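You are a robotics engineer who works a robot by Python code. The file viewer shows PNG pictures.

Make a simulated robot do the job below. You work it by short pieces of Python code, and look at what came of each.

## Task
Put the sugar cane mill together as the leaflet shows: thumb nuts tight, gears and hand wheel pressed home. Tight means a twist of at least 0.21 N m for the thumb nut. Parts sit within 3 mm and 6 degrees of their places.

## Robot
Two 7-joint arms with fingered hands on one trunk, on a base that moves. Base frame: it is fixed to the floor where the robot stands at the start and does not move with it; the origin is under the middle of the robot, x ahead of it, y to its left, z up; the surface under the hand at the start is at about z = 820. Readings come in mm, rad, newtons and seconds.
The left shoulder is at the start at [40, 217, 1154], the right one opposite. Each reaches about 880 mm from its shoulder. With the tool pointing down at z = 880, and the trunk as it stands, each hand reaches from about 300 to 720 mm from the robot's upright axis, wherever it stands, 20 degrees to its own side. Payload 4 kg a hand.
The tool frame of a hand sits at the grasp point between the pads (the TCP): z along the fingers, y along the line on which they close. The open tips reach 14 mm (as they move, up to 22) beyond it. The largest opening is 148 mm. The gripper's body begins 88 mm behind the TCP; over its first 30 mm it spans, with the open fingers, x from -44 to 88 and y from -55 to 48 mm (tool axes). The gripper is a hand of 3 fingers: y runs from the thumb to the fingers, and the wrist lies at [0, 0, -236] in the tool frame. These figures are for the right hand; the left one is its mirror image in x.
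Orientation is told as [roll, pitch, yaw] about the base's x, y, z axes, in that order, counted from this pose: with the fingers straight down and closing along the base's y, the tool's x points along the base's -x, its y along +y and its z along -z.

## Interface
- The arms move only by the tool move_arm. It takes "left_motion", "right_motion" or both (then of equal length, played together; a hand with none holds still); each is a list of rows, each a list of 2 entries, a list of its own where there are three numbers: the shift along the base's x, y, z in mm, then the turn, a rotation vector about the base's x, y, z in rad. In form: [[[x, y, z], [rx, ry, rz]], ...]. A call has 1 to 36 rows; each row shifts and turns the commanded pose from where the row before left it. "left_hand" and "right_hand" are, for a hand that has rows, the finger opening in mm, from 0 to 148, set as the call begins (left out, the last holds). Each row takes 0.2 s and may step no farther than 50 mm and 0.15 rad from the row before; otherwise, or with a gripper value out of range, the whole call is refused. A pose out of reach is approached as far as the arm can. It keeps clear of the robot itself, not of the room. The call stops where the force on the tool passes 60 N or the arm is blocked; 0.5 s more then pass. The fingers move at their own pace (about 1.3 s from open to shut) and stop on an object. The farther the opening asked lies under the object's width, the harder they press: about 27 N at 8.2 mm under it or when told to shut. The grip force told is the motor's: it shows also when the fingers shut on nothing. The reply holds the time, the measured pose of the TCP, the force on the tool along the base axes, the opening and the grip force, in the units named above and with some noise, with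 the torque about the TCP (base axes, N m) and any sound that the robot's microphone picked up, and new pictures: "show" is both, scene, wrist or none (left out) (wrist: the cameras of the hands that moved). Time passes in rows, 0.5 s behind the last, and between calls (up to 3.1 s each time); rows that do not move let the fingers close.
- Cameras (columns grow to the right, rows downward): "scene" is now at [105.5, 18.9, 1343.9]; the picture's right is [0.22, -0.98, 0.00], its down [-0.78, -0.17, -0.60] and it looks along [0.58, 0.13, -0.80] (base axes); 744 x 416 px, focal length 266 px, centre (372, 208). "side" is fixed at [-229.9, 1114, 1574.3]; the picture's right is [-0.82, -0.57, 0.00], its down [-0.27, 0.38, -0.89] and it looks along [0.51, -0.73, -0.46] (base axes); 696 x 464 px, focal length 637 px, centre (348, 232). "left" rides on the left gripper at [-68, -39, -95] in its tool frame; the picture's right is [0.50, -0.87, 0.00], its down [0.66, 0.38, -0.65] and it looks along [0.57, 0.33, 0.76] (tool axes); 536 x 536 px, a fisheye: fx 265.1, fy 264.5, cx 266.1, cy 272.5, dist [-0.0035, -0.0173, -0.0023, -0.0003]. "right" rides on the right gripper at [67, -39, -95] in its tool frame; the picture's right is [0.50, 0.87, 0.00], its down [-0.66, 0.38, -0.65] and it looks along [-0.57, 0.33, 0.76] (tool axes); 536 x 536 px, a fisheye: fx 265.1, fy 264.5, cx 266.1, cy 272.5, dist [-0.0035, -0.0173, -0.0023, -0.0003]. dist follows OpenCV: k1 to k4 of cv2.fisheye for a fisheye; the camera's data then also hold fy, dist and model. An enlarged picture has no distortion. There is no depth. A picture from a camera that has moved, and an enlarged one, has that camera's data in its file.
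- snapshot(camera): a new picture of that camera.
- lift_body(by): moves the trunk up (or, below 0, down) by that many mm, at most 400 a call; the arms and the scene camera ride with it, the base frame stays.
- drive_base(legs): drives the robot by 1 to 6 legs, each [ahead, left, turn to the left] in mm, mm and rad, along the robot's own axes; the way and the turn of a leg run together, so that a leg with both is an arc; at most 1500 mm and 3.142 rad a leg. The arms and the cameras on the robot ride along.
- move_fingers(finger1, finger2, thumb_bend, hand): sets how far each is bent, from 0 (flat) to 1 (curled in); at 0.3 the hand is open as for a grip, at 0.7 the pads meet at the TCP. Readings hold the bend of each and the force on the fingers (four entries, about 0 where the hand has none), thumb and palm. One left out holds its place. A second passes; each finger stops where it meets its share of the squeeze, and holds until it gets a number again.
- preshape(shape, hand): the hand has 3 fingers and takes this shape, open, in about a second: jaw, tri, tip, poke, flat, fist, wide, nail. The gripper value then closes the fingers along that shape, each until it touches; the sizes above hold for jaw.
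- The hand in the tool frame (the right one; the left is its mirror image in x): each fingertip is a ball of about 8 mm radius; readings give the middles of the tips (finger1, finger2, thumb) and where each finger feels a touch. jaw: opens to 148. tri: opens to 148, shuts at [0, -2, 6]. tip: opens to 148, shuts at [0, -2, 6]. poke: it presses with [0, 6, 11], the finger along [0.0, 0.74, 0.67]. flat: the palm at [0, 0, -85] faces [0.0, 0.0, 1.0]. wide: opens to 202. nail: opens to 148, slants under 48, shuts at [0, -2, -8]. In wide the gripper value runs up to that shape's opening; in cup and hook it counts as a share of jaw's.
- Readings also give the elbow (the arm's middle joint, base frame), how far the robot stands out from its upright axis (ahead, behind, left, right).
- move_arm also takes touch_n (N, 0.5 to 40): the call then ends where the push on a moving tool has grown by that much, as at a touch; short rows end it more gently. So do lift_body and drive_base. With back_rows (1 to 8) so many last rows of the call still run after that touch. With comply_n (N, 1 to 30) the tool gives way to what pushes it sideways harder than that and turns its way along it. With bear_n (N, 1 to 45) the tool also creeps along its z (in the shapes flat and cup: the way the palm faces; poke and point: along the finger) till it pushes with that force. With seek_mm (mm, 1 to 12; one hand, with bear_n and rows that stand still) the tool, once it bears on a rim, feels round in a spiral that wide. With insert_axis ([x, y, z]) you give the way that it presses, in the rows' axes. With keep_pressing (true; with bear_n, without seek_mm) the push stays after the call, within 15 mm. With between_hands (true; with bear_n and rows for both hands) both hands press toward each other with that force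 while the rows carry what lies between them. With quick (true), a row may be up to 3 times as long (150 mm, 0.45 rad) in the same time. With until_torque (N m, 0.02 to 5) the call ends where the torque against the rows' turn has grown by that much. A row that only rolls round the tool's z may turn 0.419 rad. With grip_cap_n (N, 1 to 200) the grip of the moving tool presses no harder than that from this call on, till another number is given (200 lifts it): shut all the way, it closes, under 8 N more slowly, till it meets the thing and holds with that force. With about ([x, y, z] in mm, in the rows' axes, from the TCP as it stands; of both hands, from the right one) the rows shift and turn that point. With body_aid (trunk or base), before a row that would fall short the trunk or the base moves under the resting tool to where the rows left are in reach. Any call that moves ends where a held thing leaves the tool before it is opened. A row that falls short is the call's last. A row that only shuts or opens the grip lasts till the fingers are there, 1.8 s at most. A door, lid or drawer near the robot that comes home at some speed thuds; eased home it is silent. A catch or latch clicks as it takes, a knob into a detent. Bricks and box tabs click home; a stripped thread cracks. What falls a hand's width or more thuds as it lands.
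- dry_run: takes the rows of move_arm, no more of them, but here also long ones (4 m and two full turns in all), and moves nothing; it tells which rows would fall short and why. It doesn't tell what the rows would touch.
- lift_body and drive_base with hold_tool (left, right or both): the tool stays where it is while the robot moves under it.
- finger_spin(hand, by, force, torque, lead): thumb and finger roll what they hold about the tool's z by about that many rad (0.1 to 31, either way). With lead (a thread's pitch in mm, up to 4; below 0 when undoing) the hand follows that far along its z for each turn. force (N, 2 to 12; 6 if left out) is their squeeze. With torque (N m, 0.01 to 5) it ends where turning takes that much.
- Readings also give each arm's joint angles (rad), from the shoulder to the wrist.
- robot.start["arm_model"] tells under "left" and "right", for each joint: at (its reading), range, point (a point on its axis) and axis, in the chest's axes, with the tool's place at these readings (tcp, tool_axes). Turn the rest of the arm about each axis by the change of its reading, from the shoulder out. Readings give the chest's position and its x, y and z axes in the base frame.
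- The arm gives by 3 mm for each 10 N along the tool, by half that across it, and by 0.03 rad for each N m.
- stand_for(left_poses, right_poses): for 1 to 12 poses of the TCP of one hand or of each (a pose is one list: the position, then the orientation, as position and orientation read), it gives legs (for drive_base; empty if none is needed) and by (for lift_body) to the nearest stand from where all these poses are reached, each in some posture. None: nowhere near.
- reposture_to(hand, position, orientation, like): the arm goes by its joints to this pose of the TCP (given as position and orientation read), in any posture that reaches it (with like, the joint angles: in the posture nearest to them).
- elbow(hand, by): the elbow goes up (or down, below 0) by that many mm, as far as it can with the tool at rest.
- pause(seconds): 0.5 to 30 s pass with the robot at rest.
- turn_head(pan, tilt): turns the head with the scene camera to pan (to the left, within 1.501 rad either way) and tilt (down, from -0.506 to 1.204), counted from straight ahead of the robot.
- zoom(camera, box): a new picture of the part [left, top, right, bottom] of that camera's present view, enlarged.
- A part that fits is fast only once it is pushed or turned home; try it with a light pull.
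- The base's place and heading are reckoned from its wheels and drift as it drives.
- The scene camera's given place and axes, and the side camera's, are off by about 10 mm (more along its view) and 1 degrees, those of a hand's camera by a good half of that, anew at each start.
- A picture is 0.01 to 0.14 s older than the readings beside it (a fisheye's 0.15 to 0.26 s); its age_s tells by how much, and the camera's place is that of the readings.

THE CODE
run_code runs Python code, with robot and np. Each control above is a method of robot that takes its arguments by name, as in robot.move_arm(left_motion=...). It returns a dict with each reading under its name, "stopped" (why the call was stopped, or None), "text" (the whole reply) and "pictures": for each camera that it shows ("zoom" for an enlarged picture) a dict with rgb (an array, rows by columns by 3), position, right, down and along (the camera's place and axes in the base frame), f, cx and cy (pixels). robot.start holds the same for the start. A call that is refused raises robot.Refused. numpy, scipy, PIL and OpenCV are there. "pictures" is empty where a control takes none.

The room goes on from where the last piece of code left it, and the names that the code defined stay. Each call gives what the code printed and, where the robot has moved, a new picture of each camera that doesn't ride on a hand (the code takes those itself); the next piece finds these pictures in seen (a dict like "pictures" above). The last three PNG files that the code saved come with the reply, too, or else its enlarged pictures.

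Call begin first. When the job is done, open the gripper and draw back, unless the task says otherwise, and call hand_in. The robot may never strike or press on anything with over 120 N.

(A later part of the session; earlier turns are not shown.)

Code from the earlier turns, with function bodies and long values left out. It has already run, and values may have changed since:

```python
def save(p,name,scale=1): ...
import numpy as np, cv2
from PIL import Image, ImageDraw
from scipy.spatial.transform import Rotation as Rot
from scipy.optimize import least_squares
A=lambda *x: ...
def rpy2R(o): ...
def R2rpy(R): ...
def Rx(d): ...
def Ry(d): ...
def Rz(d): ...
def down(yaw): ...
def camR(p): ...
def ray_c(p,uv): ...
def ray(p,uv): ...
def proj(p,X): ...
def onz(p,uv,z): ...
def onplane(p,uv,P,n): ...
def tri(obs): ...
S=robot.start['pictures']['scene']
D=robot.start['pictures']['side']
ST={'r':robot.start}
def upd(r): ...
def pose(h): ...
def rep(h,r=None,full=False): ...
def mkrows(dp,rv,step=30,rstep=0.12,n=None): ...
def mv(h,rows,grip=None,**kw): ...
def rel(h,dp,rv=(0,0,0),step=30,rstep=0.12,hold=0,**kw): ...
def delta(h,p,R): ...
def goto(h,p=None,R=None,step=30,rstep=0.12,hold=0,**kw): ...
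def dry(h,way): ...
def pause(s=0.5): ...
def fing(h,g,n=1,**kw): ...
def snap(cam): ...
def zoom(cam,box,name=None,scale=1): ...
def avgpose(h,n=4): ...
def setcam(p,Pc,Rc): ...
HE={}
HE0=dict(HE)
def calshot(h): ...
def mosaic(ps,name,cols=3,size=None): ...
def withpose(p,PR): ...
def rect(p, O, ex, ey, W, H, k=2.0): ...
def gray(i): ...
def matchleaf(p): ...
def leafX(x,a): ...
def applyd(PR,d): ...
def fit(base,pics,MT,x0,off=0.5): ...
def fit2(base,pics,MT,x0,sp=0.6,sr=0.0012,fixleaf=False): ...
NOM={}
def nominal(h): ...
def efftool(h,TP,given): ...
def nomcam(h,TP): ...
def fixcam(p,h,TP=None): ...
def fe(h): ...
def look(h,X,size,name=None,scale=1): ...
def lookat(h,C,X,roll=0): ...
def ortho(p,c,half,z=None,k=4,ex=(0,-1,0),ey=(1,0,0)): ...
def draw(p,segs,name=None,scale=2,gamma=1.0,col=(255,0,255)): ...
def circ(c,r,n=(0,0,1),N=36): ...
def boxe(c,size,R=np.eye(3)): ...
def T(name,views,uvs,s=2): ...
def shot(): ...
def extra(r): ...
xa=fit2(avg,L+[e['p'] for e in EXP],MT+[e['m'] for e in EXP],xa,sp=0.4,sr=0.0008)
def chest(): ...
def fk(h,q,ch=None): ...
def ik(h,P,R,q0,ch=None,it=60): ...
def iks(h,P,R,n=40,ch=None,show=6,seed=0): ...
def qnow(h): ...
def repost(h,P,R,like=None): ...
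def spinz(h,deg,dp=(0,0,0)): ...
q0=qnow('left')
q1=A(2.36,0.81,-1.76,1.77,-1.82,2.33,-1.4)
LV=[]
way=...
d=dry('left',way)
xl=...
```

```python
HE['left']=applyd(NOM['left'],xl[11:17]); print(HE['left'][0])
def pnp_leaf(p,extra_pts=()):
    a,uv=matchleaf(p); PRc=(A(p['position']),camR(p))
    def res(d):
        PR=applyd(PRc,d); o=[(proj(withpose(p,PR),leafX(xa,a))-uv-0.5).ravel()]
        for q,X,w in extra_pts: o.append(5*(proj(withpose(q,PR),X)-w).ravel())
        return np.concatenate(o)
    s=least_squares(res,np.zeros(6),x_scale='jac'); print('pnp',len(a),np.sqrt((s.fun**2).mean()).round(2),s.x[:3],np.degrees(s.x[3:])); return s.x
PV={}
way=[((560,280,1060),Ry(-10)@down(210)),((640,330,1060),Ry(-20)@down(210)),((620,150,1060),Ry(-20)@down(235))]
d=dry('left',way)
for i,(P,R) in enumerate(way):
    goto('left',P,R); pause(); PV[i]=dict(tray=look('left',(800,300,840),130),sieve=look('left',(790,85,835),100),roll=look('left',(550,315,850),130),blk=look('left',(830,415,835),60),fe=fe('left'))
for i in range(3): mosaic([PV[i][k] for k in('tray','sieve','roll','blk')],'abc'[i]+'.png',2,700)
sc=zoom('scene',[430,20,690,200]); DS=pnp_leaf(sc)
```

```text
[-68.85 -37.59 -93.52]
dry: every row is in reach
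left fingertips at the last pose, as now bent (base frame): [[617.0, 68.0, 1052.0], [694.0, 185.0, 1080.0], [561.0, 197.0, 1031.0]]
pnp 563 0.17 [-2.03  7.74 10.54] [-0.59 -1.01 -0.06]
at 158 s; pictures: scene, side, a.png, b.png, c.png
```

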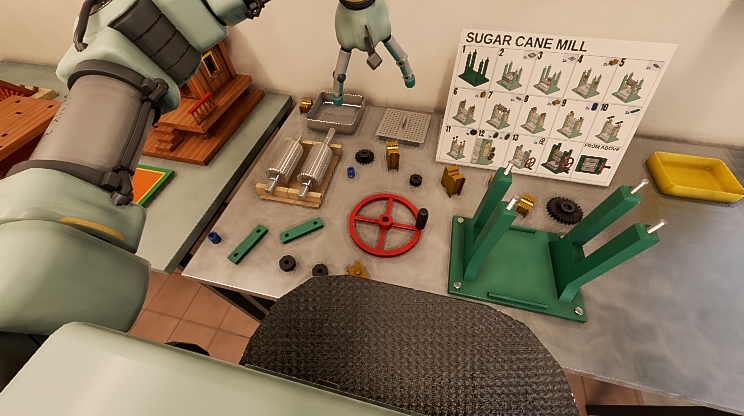

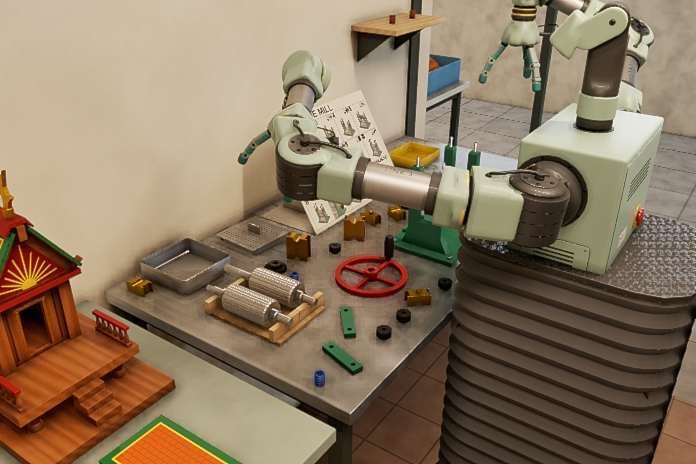

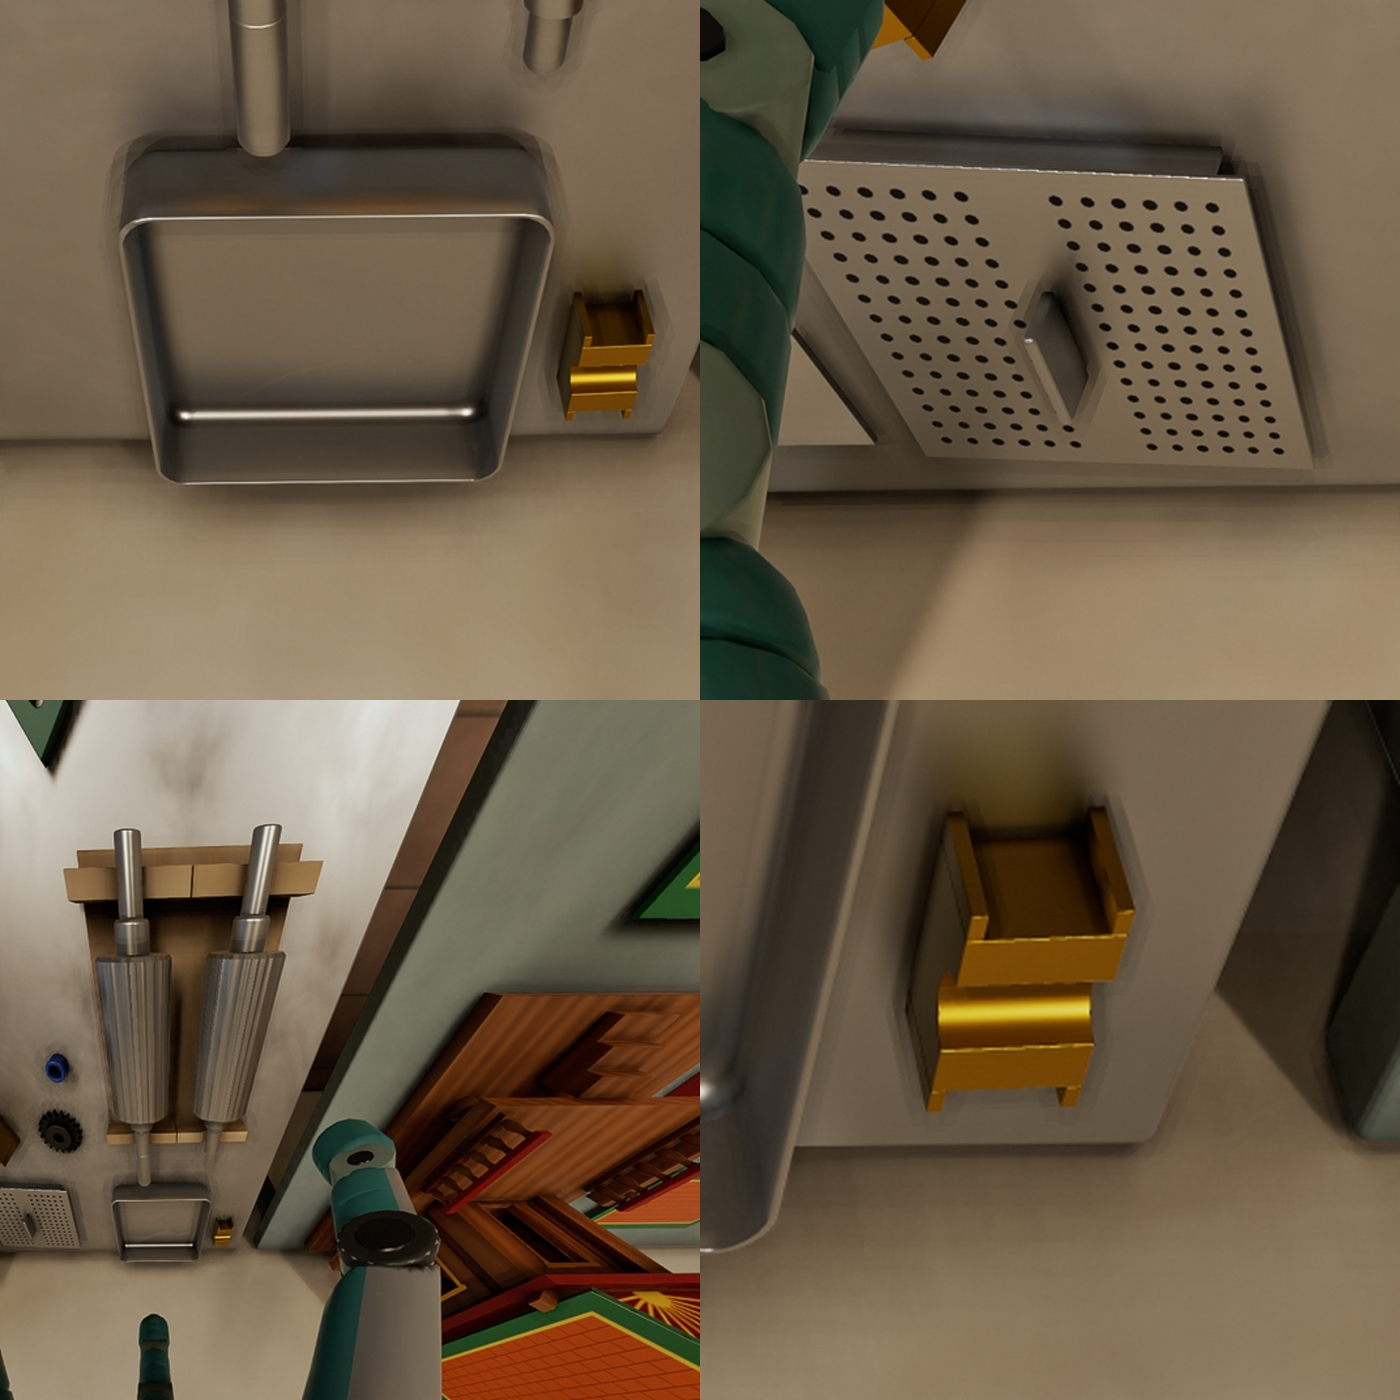

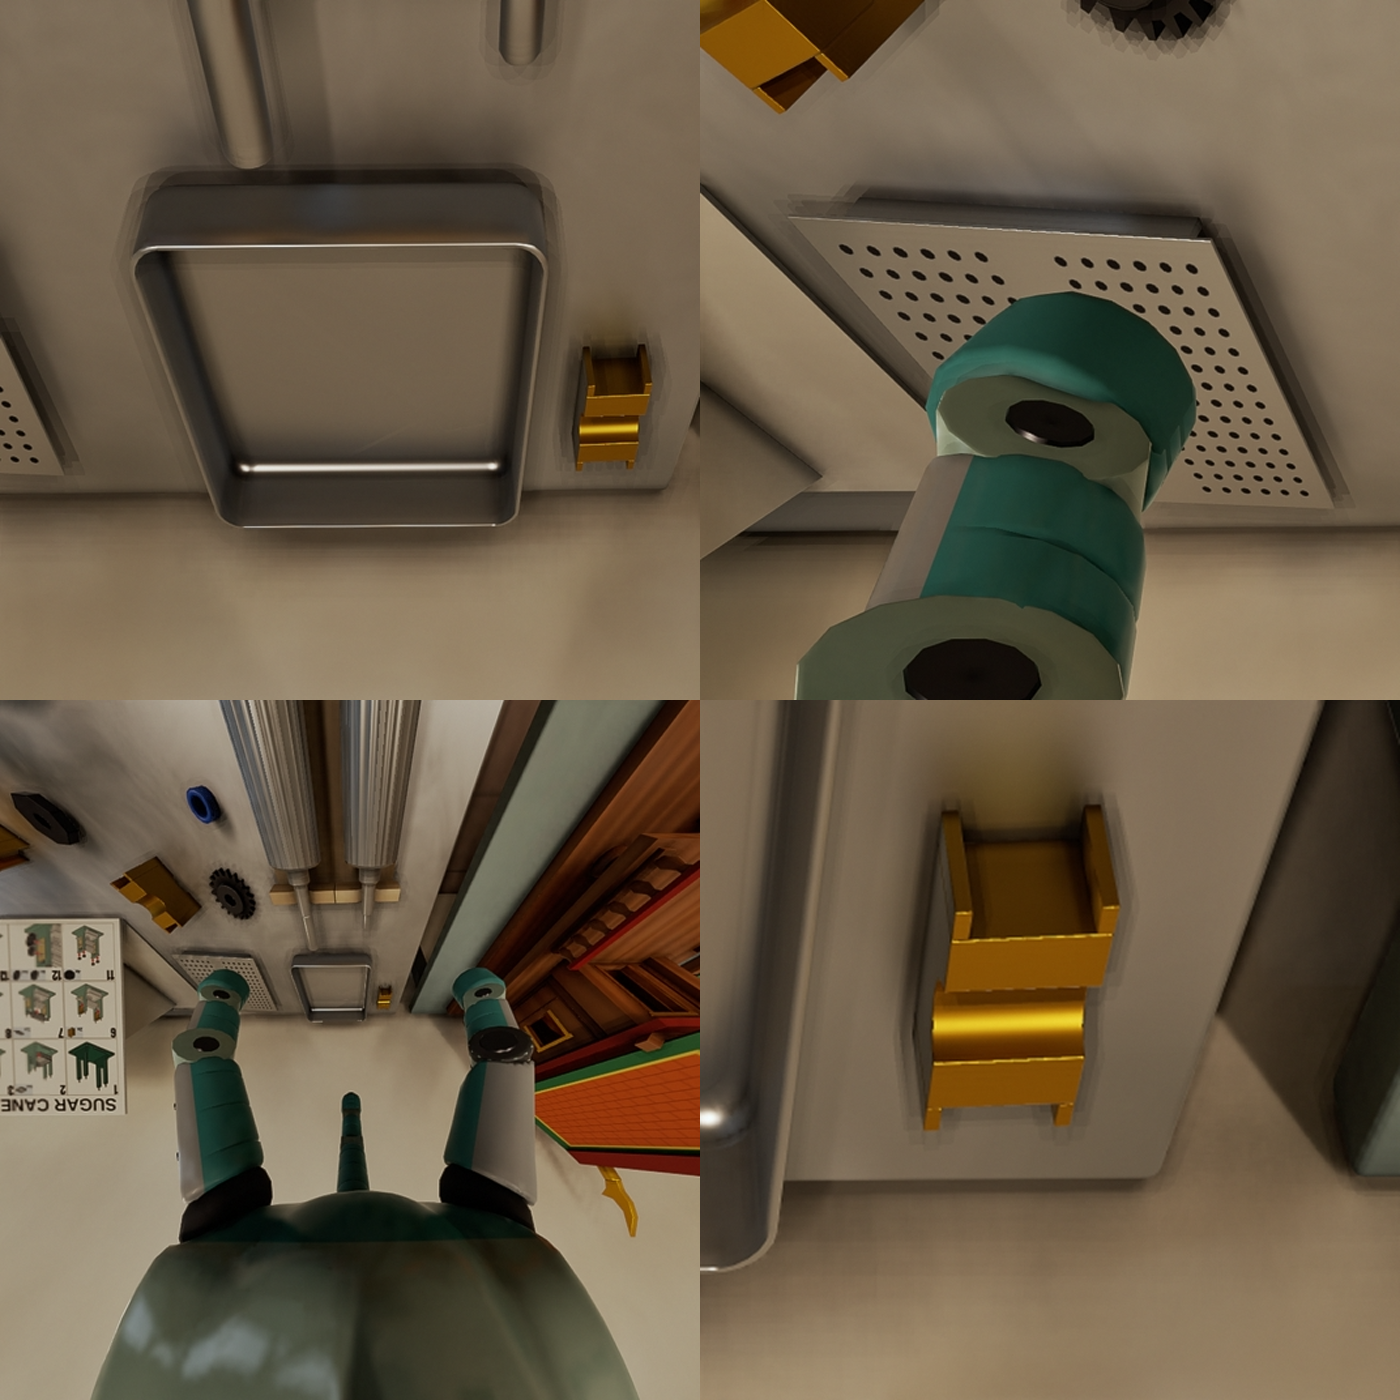

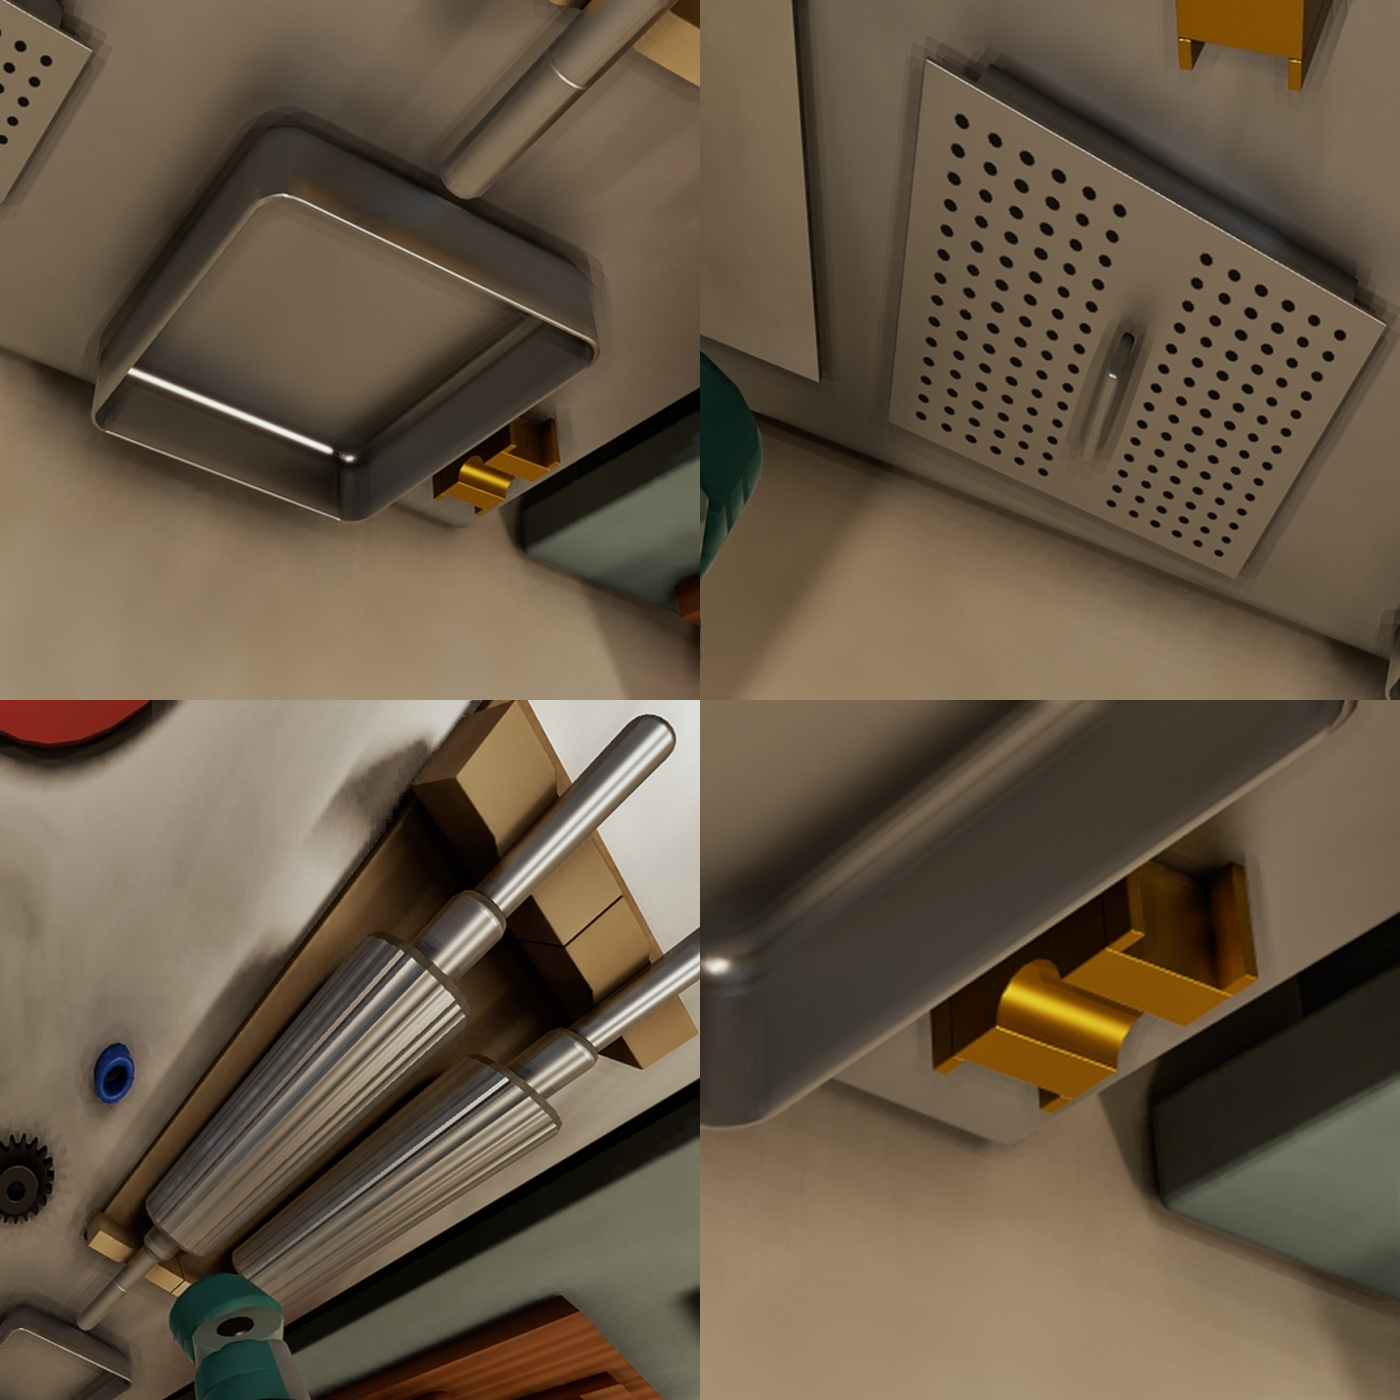

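```python
k=700/536
def TM(name,key,uvs,off):
    return T(name,[PV[i][key] for i in range(3)],[None if u is None else A(u)-off for u in uvs],k)
o=A(700,700)
for n,u in {'nr':[(970,915),(955,911),(1141,932)],'nl':[(1134,909),(1119,905),(1258,979)],'fr':[(927,1110),(924,1130),(935,1068)],'fl':[(1076,1106),(1070,1125),(1046,1112)],'bot nl':[(1104,807),(1100,805),(1243,866)],'chan r':[(985,940),(971,938),(1112,962)]}.items(): TM('blk '+n,'blk',u,o)
o=A(700,0)
for n,u in {'nl':[(1243,179),(1211,239),(1385,323)],'fl':[(1313,468),(1334,507),(1236,577)],'fr':[(925,457),None,(889,423)],'nr':[None,(790,217),(927,57)],'tab n':[(1028,342),None,(1113,376)],'foot':[(1221,147),(1200,218),(1357,277)]}.items(): TM('sieve '+n,'sieve',u,o)
ims=[]
for z in (850,855,860):
    a=ortho(PV[1]['tray'],(800,305,z),100,k=2.5); b=ortho(PV[2]['tray'],(800,305,z),100,k=2.5); c=ortho(PV[0]['tray'],(800,305,z),100,k=2.5)
    ims.append(np.dstack([gray(a),gray(b),gray(c)]))
mosaic(ims,'a.png',3)
```

```text
blk nr [779.69 392.05 848.08] [0.36, 0.33, 0.32]
blk nl [781.19 419.64 845.57] [0.26, 0.11, 0.22]
blk fr [833.5  395.17 845.53] [0.35, 0.25, 0.59]
blk fl [834.81 422.75 843.85] [0.42, 0.15, 0.28]
blk bot nl [781.39 419.69 821.2 ] [0.48, 0.07, 0.46]
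blk chan r [789.95 396.87 844.68] [0.17, 0.89, 1.06]
sieve nl [707.7  156.67 839.12] [0.59, 0.24, 0.45]
sieve fl [838.39 148.04 841.1 ] [0.53, 0.16, 0.59]
sieve fr [827.47  12.6  843.39] [0.1, 0.1]
sieve nr [698.16  20.2  839.36] [0.65, 0.65]
sieve tab n [748.98  85.81 863.12] [0.51, 0.51]
sieve foot [711.08 145.36 819.88] [0.59, 0.46, 1.01]
at 158 s; pictures: a.png
```

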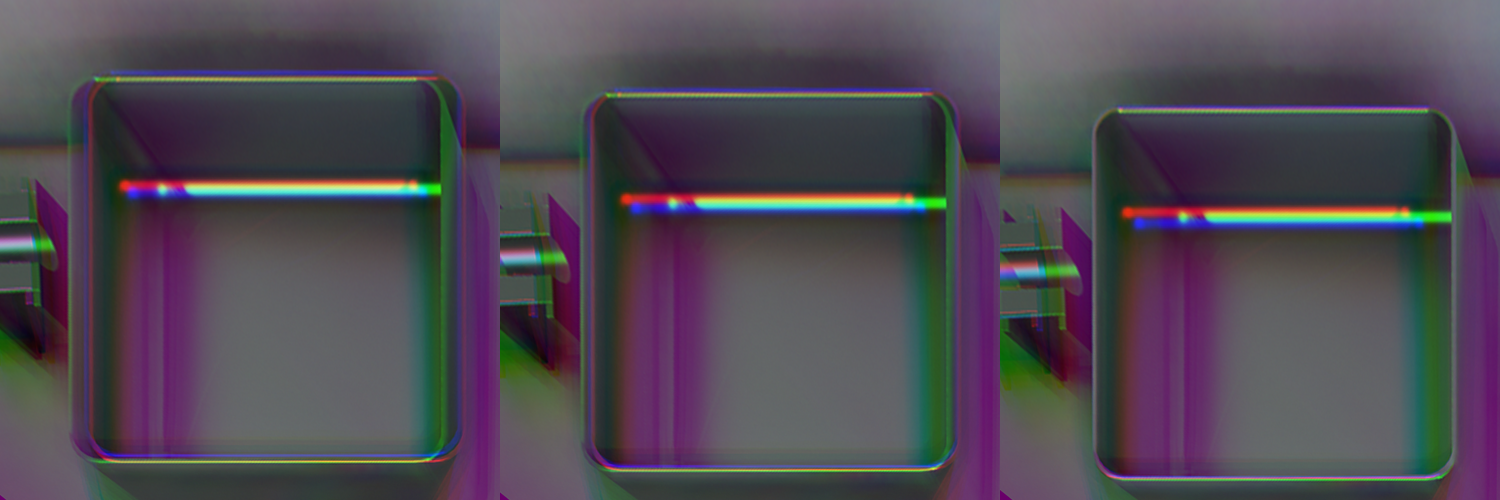

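```python
def fixscene(p):
    if 'given' not in p:
        p['given']=(A(p['position']),camR(p)); setcam(p,*applyd(p['given'],DS))
    return p
def slook(X,size,name=None,scale=1,aspect=744/416):
    s=fixscene(snap('scene')); uv=proj(s,X)[0]; dist=(A(X)-s['position'])@s['along']
    hh=size/dist*266; hw=hh*aspect
    p=fixscene(zoom('scene',[max(0,uv[0]-hw),max(0,uv[1]-hh),min(744,uv[0]+hw),min(416,uv[1]+hh)]))
    if name: save(p,name,scale)
    return p
goto('left',(500,100,1100),down(180))
Rh=Rx(-90)@down(180)
print(Rh)
d=dry('left',[((450,-20,1130),Rh)])
goto('left',(450,-20,1130),Rh); rep('left',full=True)
ims=[]
for sh,g in [('jaw',148),('jaw',60),('jaw',28),('jaw',2),('nail',28),('tip',28)]:
    if ST['r']['left_shape']!=sh: upd(robot.preshape(shape=sh,hand='left'))
    r=fing('left',g); pause(); print(sh,g,ST['r']['left_finger_gap'],ST['r']['left_fingertips'],ST['r']['left_bend'])
    ims.append(slook((450,50,1130),110)); ims[-1]['tool']=pose('left'); ims[-1]['tips']=A(ST['r']['left_fingertips'])
mosaic(ims,'a.png',2)
HI=ims
```

```text
!! off [-1.  -2.4 -1.9] [ 0.17 -0.23 -0.15]
[[ 1. -0.  0.]
 [-0. -0. -1.]
 [ 0.  1. -0.]]
dry: every row is in reach
left fingertips at the last pose, as now bent (base frame): [[380.0, -27.0, 1171.0], [522.0, -27.0, 1171.0], [451.0, -27.0, 1048.0]]
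left pos [451.3, -20.7, 1128.9] rpy [  89.8   -0.1 -179.8] F [-0.4, -0.4, 0.4] T [0.02, -0.01, -0.01] gap 147.8 grip 0.1 stop: None
   tips [[-70.3, 41.1, 5.7], [72.0, 40.9, 6.2], [-0.1, -81.8, 5.9]] ff [0.1, 0.0, 0.1, 0.1, 0.0, 0.0] bend [0.3, 0.3, 0.3] q [0.773, 0.377, -0.384, 1.991, -1.71, 1.274, 2.285] elb [301.5, 342.9, 928.4]
jaw 148 147.8 [[-70.3, 41.1, 5.7], [72.0, 40.9, 6.2], [-0.1, -81.8, 5.9]] [0.3, 0.3, 0.3]
jaw 60 59.7 [[-31.2, 18.4, 5.7], [32.0, 18.6, 6.7], [1.1, -38.4, 6.0]] [0.54, 0.54, 0.54]
jaw 28 28.8 [[-18.3, 10.7, 5.0], [19.7, 10.2, 5.7], [-0.7, -22.3, 6.2]] [0.63, 0.62, 0.62]
jaw 2 0.0 [[-4.9, 2.5, 6.0], [5.5, 2.8, 5.8], [0.1, -5.2, 4.6]] [0.71, 0.71, 0.7]
nail 28 28.7 [[-18.2, 10.1, -7.9], [18.8, 11.4, -8.6], [0.3, -21.3, -8.1]] [0.67, 0.67, 0.56]
tip 28 28.6 [[-18.5, 11.3, 5.7], [19.0, 11.2, 6.3], [0.2, -21.3, 5.6]] [0.63, 0.63, 0.62]
at 180 s; pictures: scene, side, a.png
```

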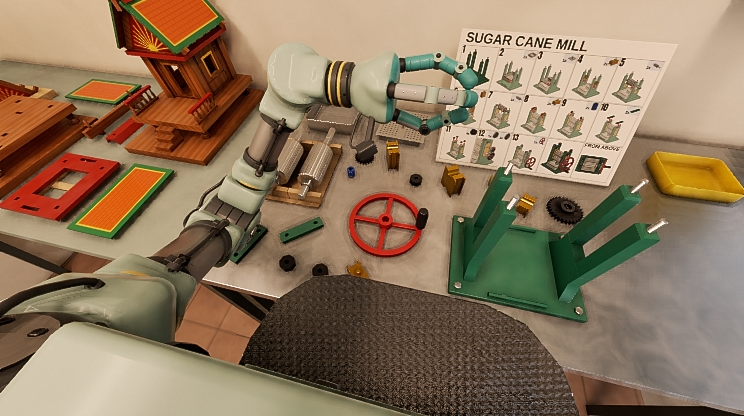

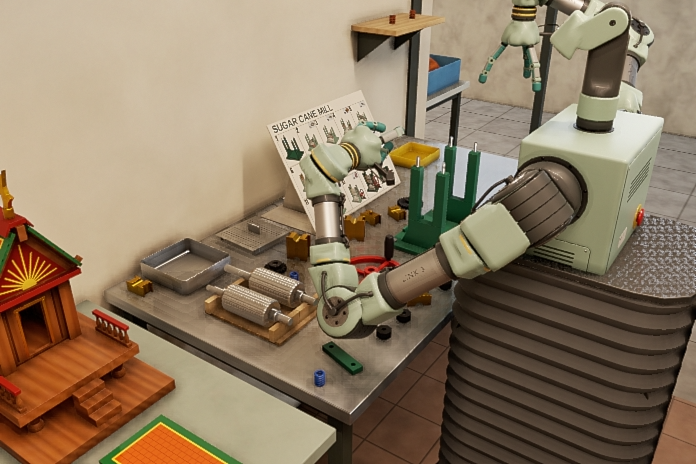

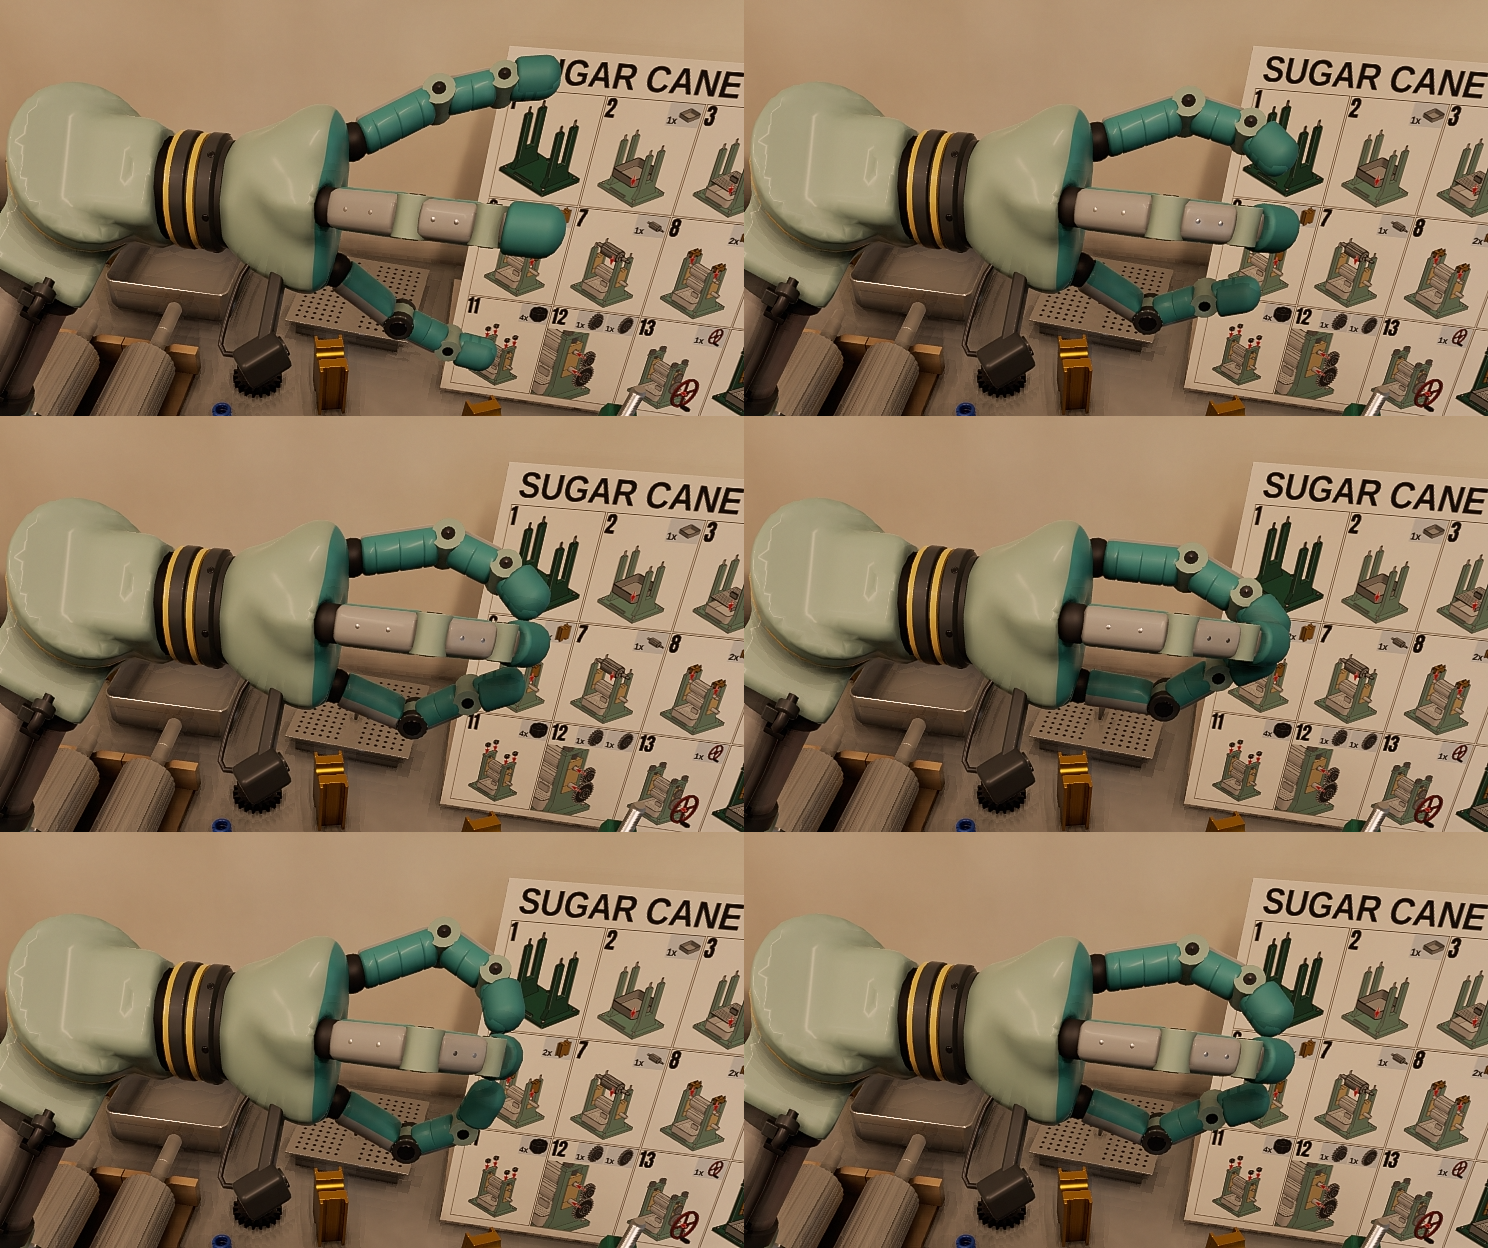

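```python
r=upd(robot.elbow(hand='left',by=200)); rep('left',full=True)
def radial(p,uv,ang,lat):
    P,R=p['tool']; er=A(np.cos(ang),np.sin(ang),0); et=A(-np.sin(ang),np.cos(ang),0)
    if (R@et)@(p['position']-P)<0: et=-et
    X=R.T@(onplane(p,uv,P+R@et*lat,R@et)-P); return np.round([X@er,X[2]],1)
offs=[(0,0),(744,0),(0,416),(744,416),(0,832),(744,832)]
J=[[(352,142),(438,88),(504,73),(540,76)],[(1098,140),(1188,100),(1250,121),(1278,153)],[(353,557),(448,533),(507,563),(531,597)],[(1098,556),(1191,556),(1246,591),None],[(353,972),(444,931),(495,968),(503,1011)],[(1098,972),(1192,948),(1250,978),(1275,1014)]]
for p,o,js in zip(HI,offs,J):
    print([radial(p,A(j)-o,np.radians(30),l) for j,l in zip(js,(0,9,8,0)) if j is not None],'tip',np.hypot(*p['tips'][1][:2]).round(1),p['tips'][1][2])
sg=[]
for i in (0,2):
    p=HI[i]; P,R=p['tool']; s=[]
    for t in p['tips']: c=P+R@t; s.append(circ(c,8,c-p['position']))
    sg.append(draw(p,s,scale=2))
mosaic(sg,'a.png',1)
```

```text
left pos [451.5, -20.7, 1128.7] rpy [  89.8   -0.2 -179.8] F [0.2, 0.0, -0.1] T [0.01, -0.03, 0.02] gap 28.6 grip 0.1 stop: None
   tips [[-18.5, 11.3, 5.7], [19.0, 11.2, 6.3], [0.2, -21.3, 5.6]] ff [0.0, 0.0, 0.0, 0.1, 0.1, 0.0] bend [0.63, 0.63, 0.62] q [1.463, 0.812, -1.491, 1.993, -0.265, 0.45, 1.545] elb [312.0, 461.6, 1124.2]
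[array([ 36.4, -88.2]), array([ 64.8, -47.9]), array([ 77. , -15.9]), array([83.5,  3.3])] tip 82.8 6.2
[array([ 37.6, -87.2]), array([ 58.3, -43.6]), array([ 50.6, -10.7]), array([40.2,  6.8])] tip 37.0 6.7
[array([ 37. , -87.6]), array([ 49.1, -40. ]), array([36.5, -8. ]), array([24.7,  7.6])] tip 22.2 5.7
[array([ 37.6, -87.2]), array([ 36.4, -38.5]), array([21.1, -8.1])] tip 6.2 5.8
[array([ 37.6, -87.8]), array([ 58.9, -43.7]), array([ 41.8, -14.8]), array([24.2, -6.5])] tip 22.0 -8.6
[array([ 37.6, -87.2]), array([ 49.7, -40.1]), array([37. , -8.6]), array([24.1,  7.7])] tip 22.1 6.3
at 182 s; pictures: scene, side, a.png
```

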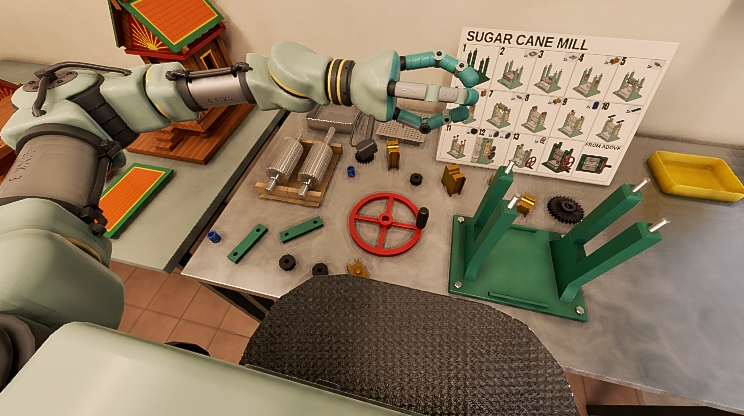

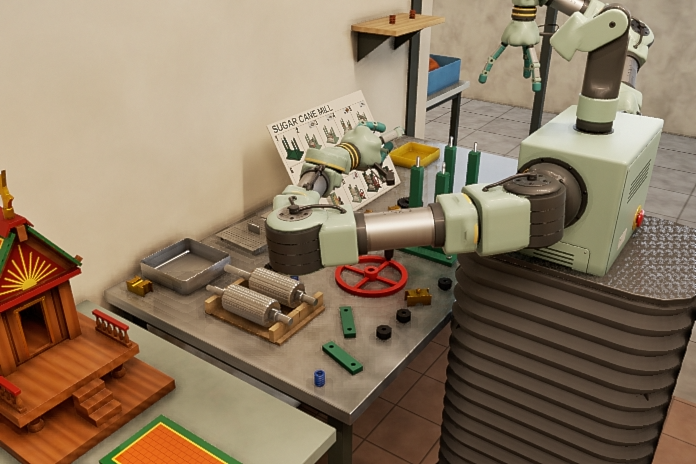

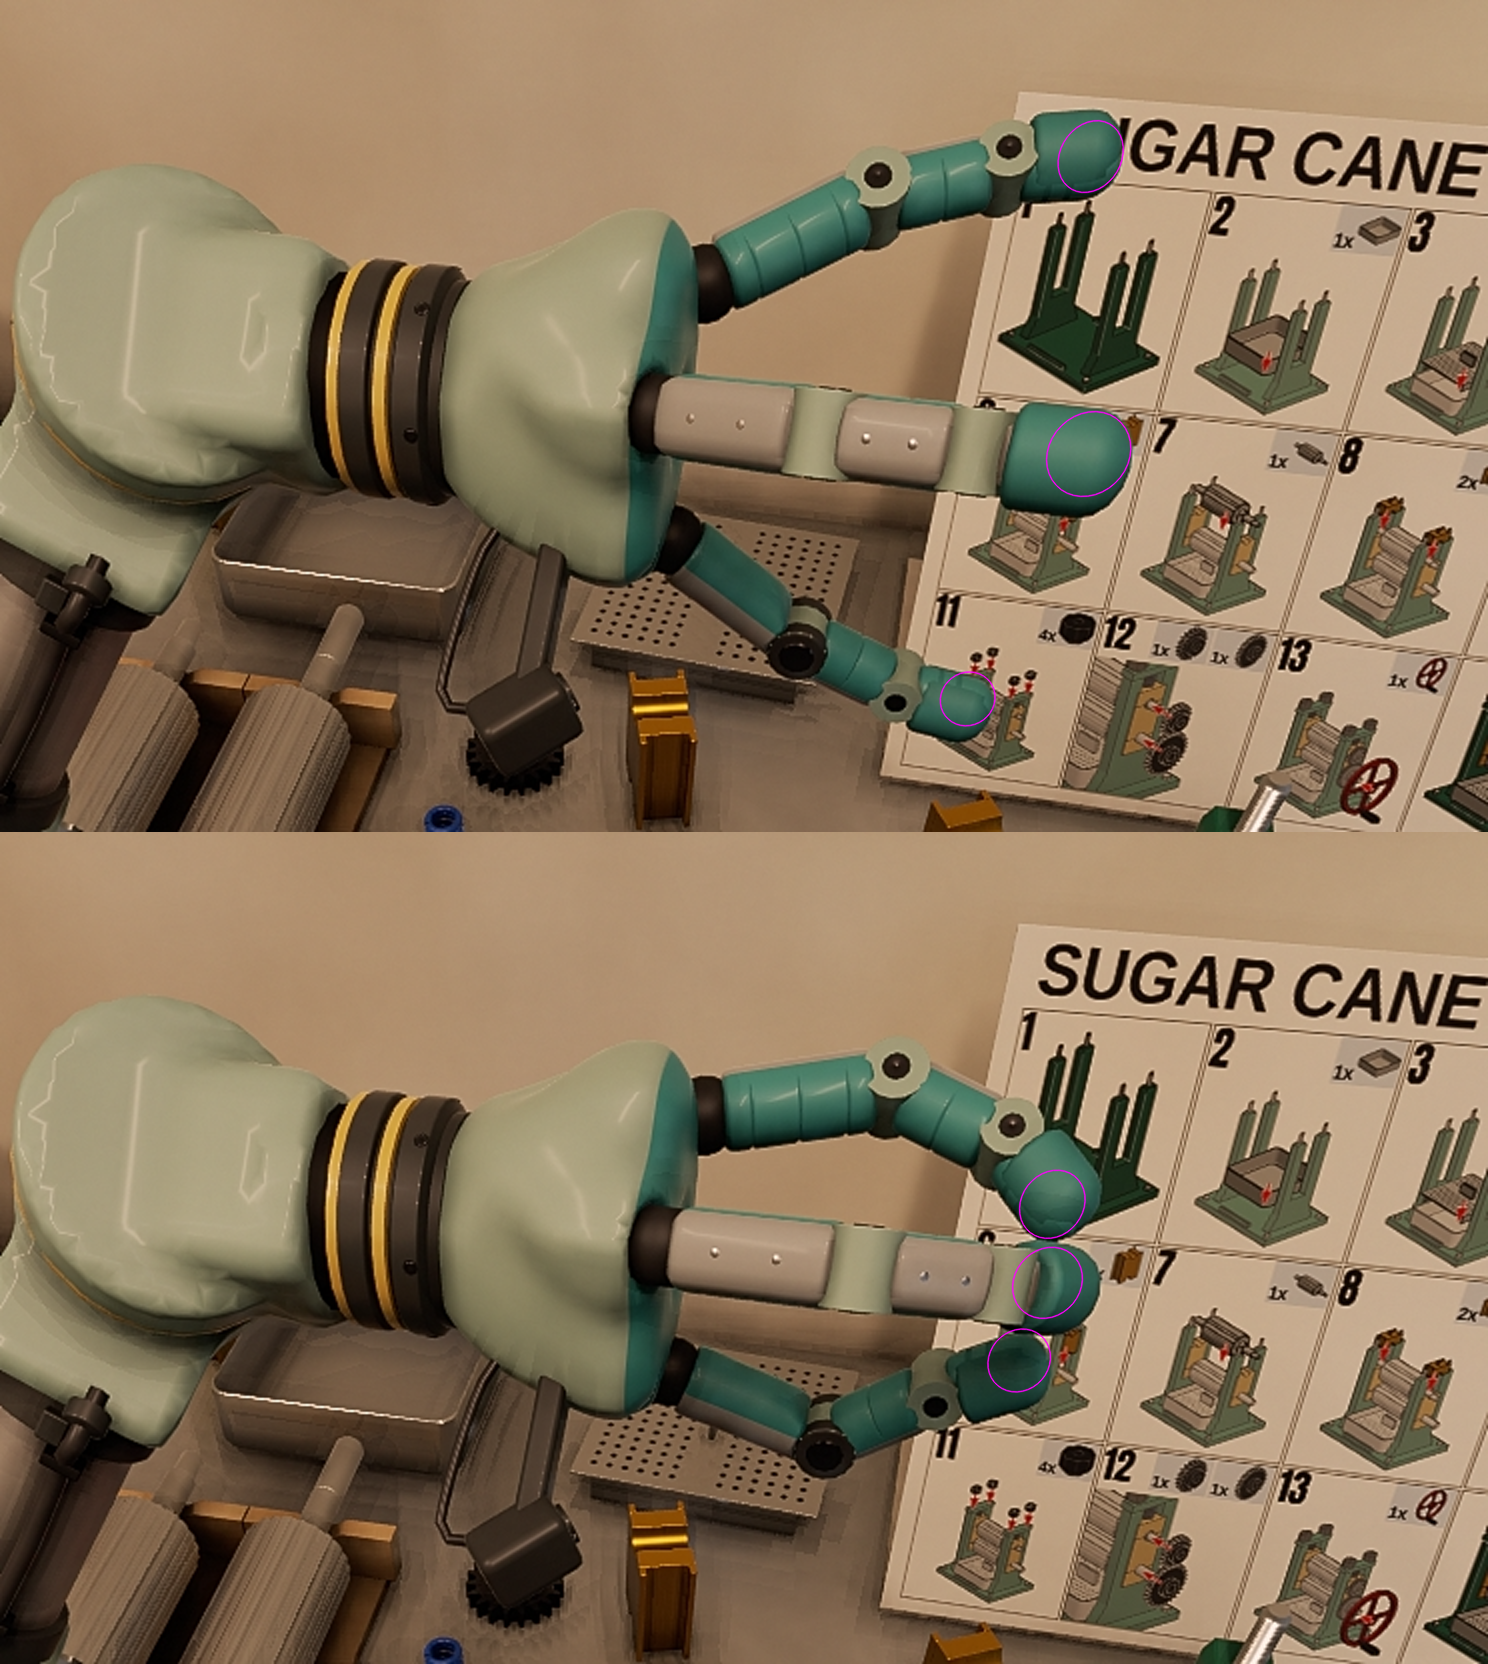

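```python
def safe_goto(h,P,R=None,n=None,zmin=1000,**kw):
    """go in pieces, lifting the elbow if it sinks"""
    P0,Ra=pose(h); P=P0 if P is None else A(P); R=Ra if R is None else R
    rv=Rot.from_matrix(R@Ra.T).as_rotvec()
    n=n or int(max(1,np.ceil(max(np.linalg.norm(P-P0)/120,np.linalg.norm(rv)/0.35))))
    for i in range(1,n+1):
        dp,drv=delta(h,P0+(P-P0)*i/n,Rot.from_rotvec(rv*i/n).as_matrix()@Ra)
        r=rel(h,dp,drv,**kw)
        if r['stopped'] or 'out of reach' in r['text']: print('halt',r['stopped']); return r
        e=r[h+'_elbow'][2]
        if e<zmin:
            r=upd(robot.elbow(hand=h,by=float(zmin+40-e))); print('   elbow',e,'->',r[h+'_elbow'])
    return r
upd(robot.preshape(shape='jaw',hand='left'))
safe_goto('left',(450,100,1100),down(180),zmin=1100); rep('left',full=True)
safe_goto('left',(400,230,1000),down(90),zmin=1100); rep('left',full=True); pause()
f1=fe('left'); save(f1,'a.png',2)
s=fixscene(snap('scene')); d=snap('side')
DD=pnp_leaf(zoom('side',[260,80,420,245]))
```

```text
left pos [450.3, 100.3, 1099.3] rpy [  -0.1   -0.1 -179.9] F [-0.2, -0.7, -0.5] T [0.01, -0.01, -0.02] gap 147.7 grip 0.0 stop: None
   tips [[-71.7, 40.5, 6.0], [70.2, 40.2, 5.8], [0.0, -81.9, 5.9]] ff [0.1, 0.0, 0.1, 0.1, 0.1, 0.0] bend [0.3, 0.3, 0.3] q [2.433, 0.344, -2.231, 1.766, -1.213, 1.459, 2.155] elb [283.2, 316.1, 1411.8]
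left pos [400.1, 229.5, 1001.8] rpy [ 0.2 -0.1 90.1] F [0.0, -0.3, -0.4] T [-0.03, 0.0, 0.02] gap 147.7 grip 0.1 stop: None
   tips [[-71.7, 40.5, 6.0], [70.2, 40.2, 5.8], [0.0, -81.9, 5.9]] ff [0.1, 0.0, 0.0, 0.0, 0.0, 0.1] bend [0.3, 0.3, 0.3] q [2.258, 0.801, -2.189, 2.15, -1.655, 1.496, 0.716] elb [260.5, 461.1, 1314.7]
pnp 107 0.2 [ 0.07 -1.52 -7.97] [ 0.22  0.27 -0.22]
at 196 s; pictures: scene, side, a.png
```

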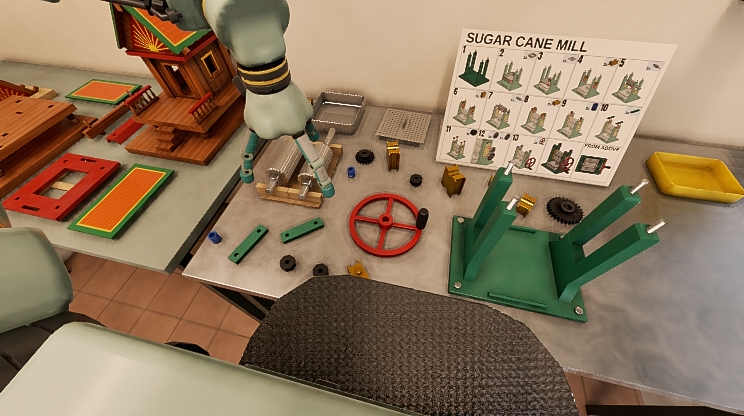

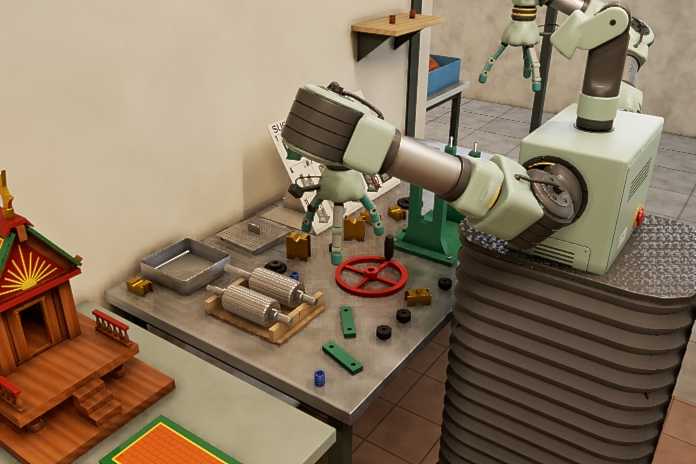

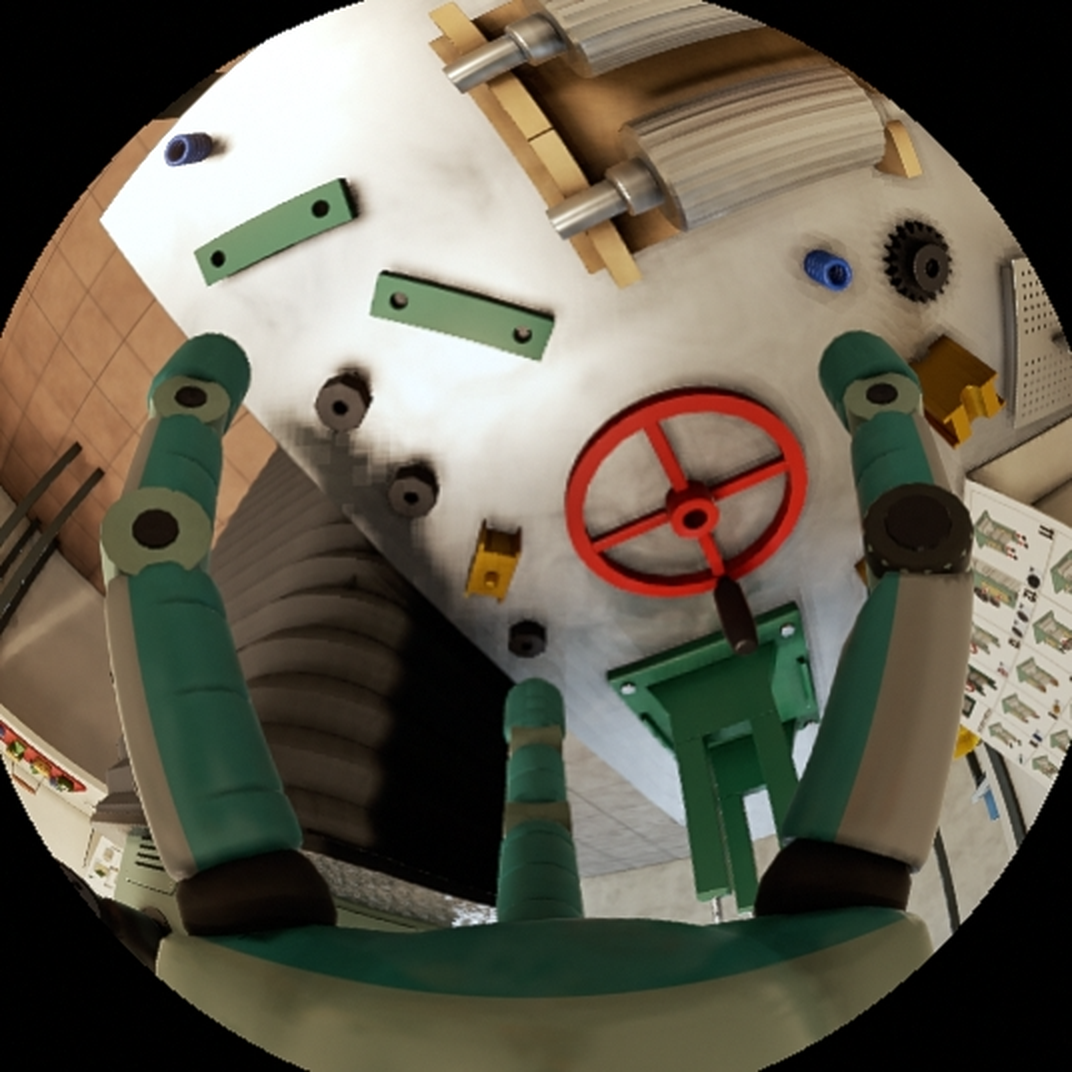

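```python
def fixside(p):
    if 'given' not in p:
        p['given']=(A(p['position']),camR(p)); setcam(p,*applyd(p['given'],DD))
    return p
S2=fixscene(dict(S)); D2=fixside(dict(D))
ims=[]
for z in (1020,1040,1060):
    a=ortho(S2,(0,0,z),300,k=0.8); b=ortho(D2,(0,0,z),300,k=0.8); ims+= [a,b]
mosaic(ims[0::2]+ims[1::2],'a.png',3)
Image.fromarray(ortho(S2,(550,-50,820),(600,380),k=1.25)).save('b.png')
Image.fromarray(ortho(f1,(380,220,834),(250,180),k=3)).save('c.png')
```

```text
at 196 s; pictures: a.png, b.png, c.png
```

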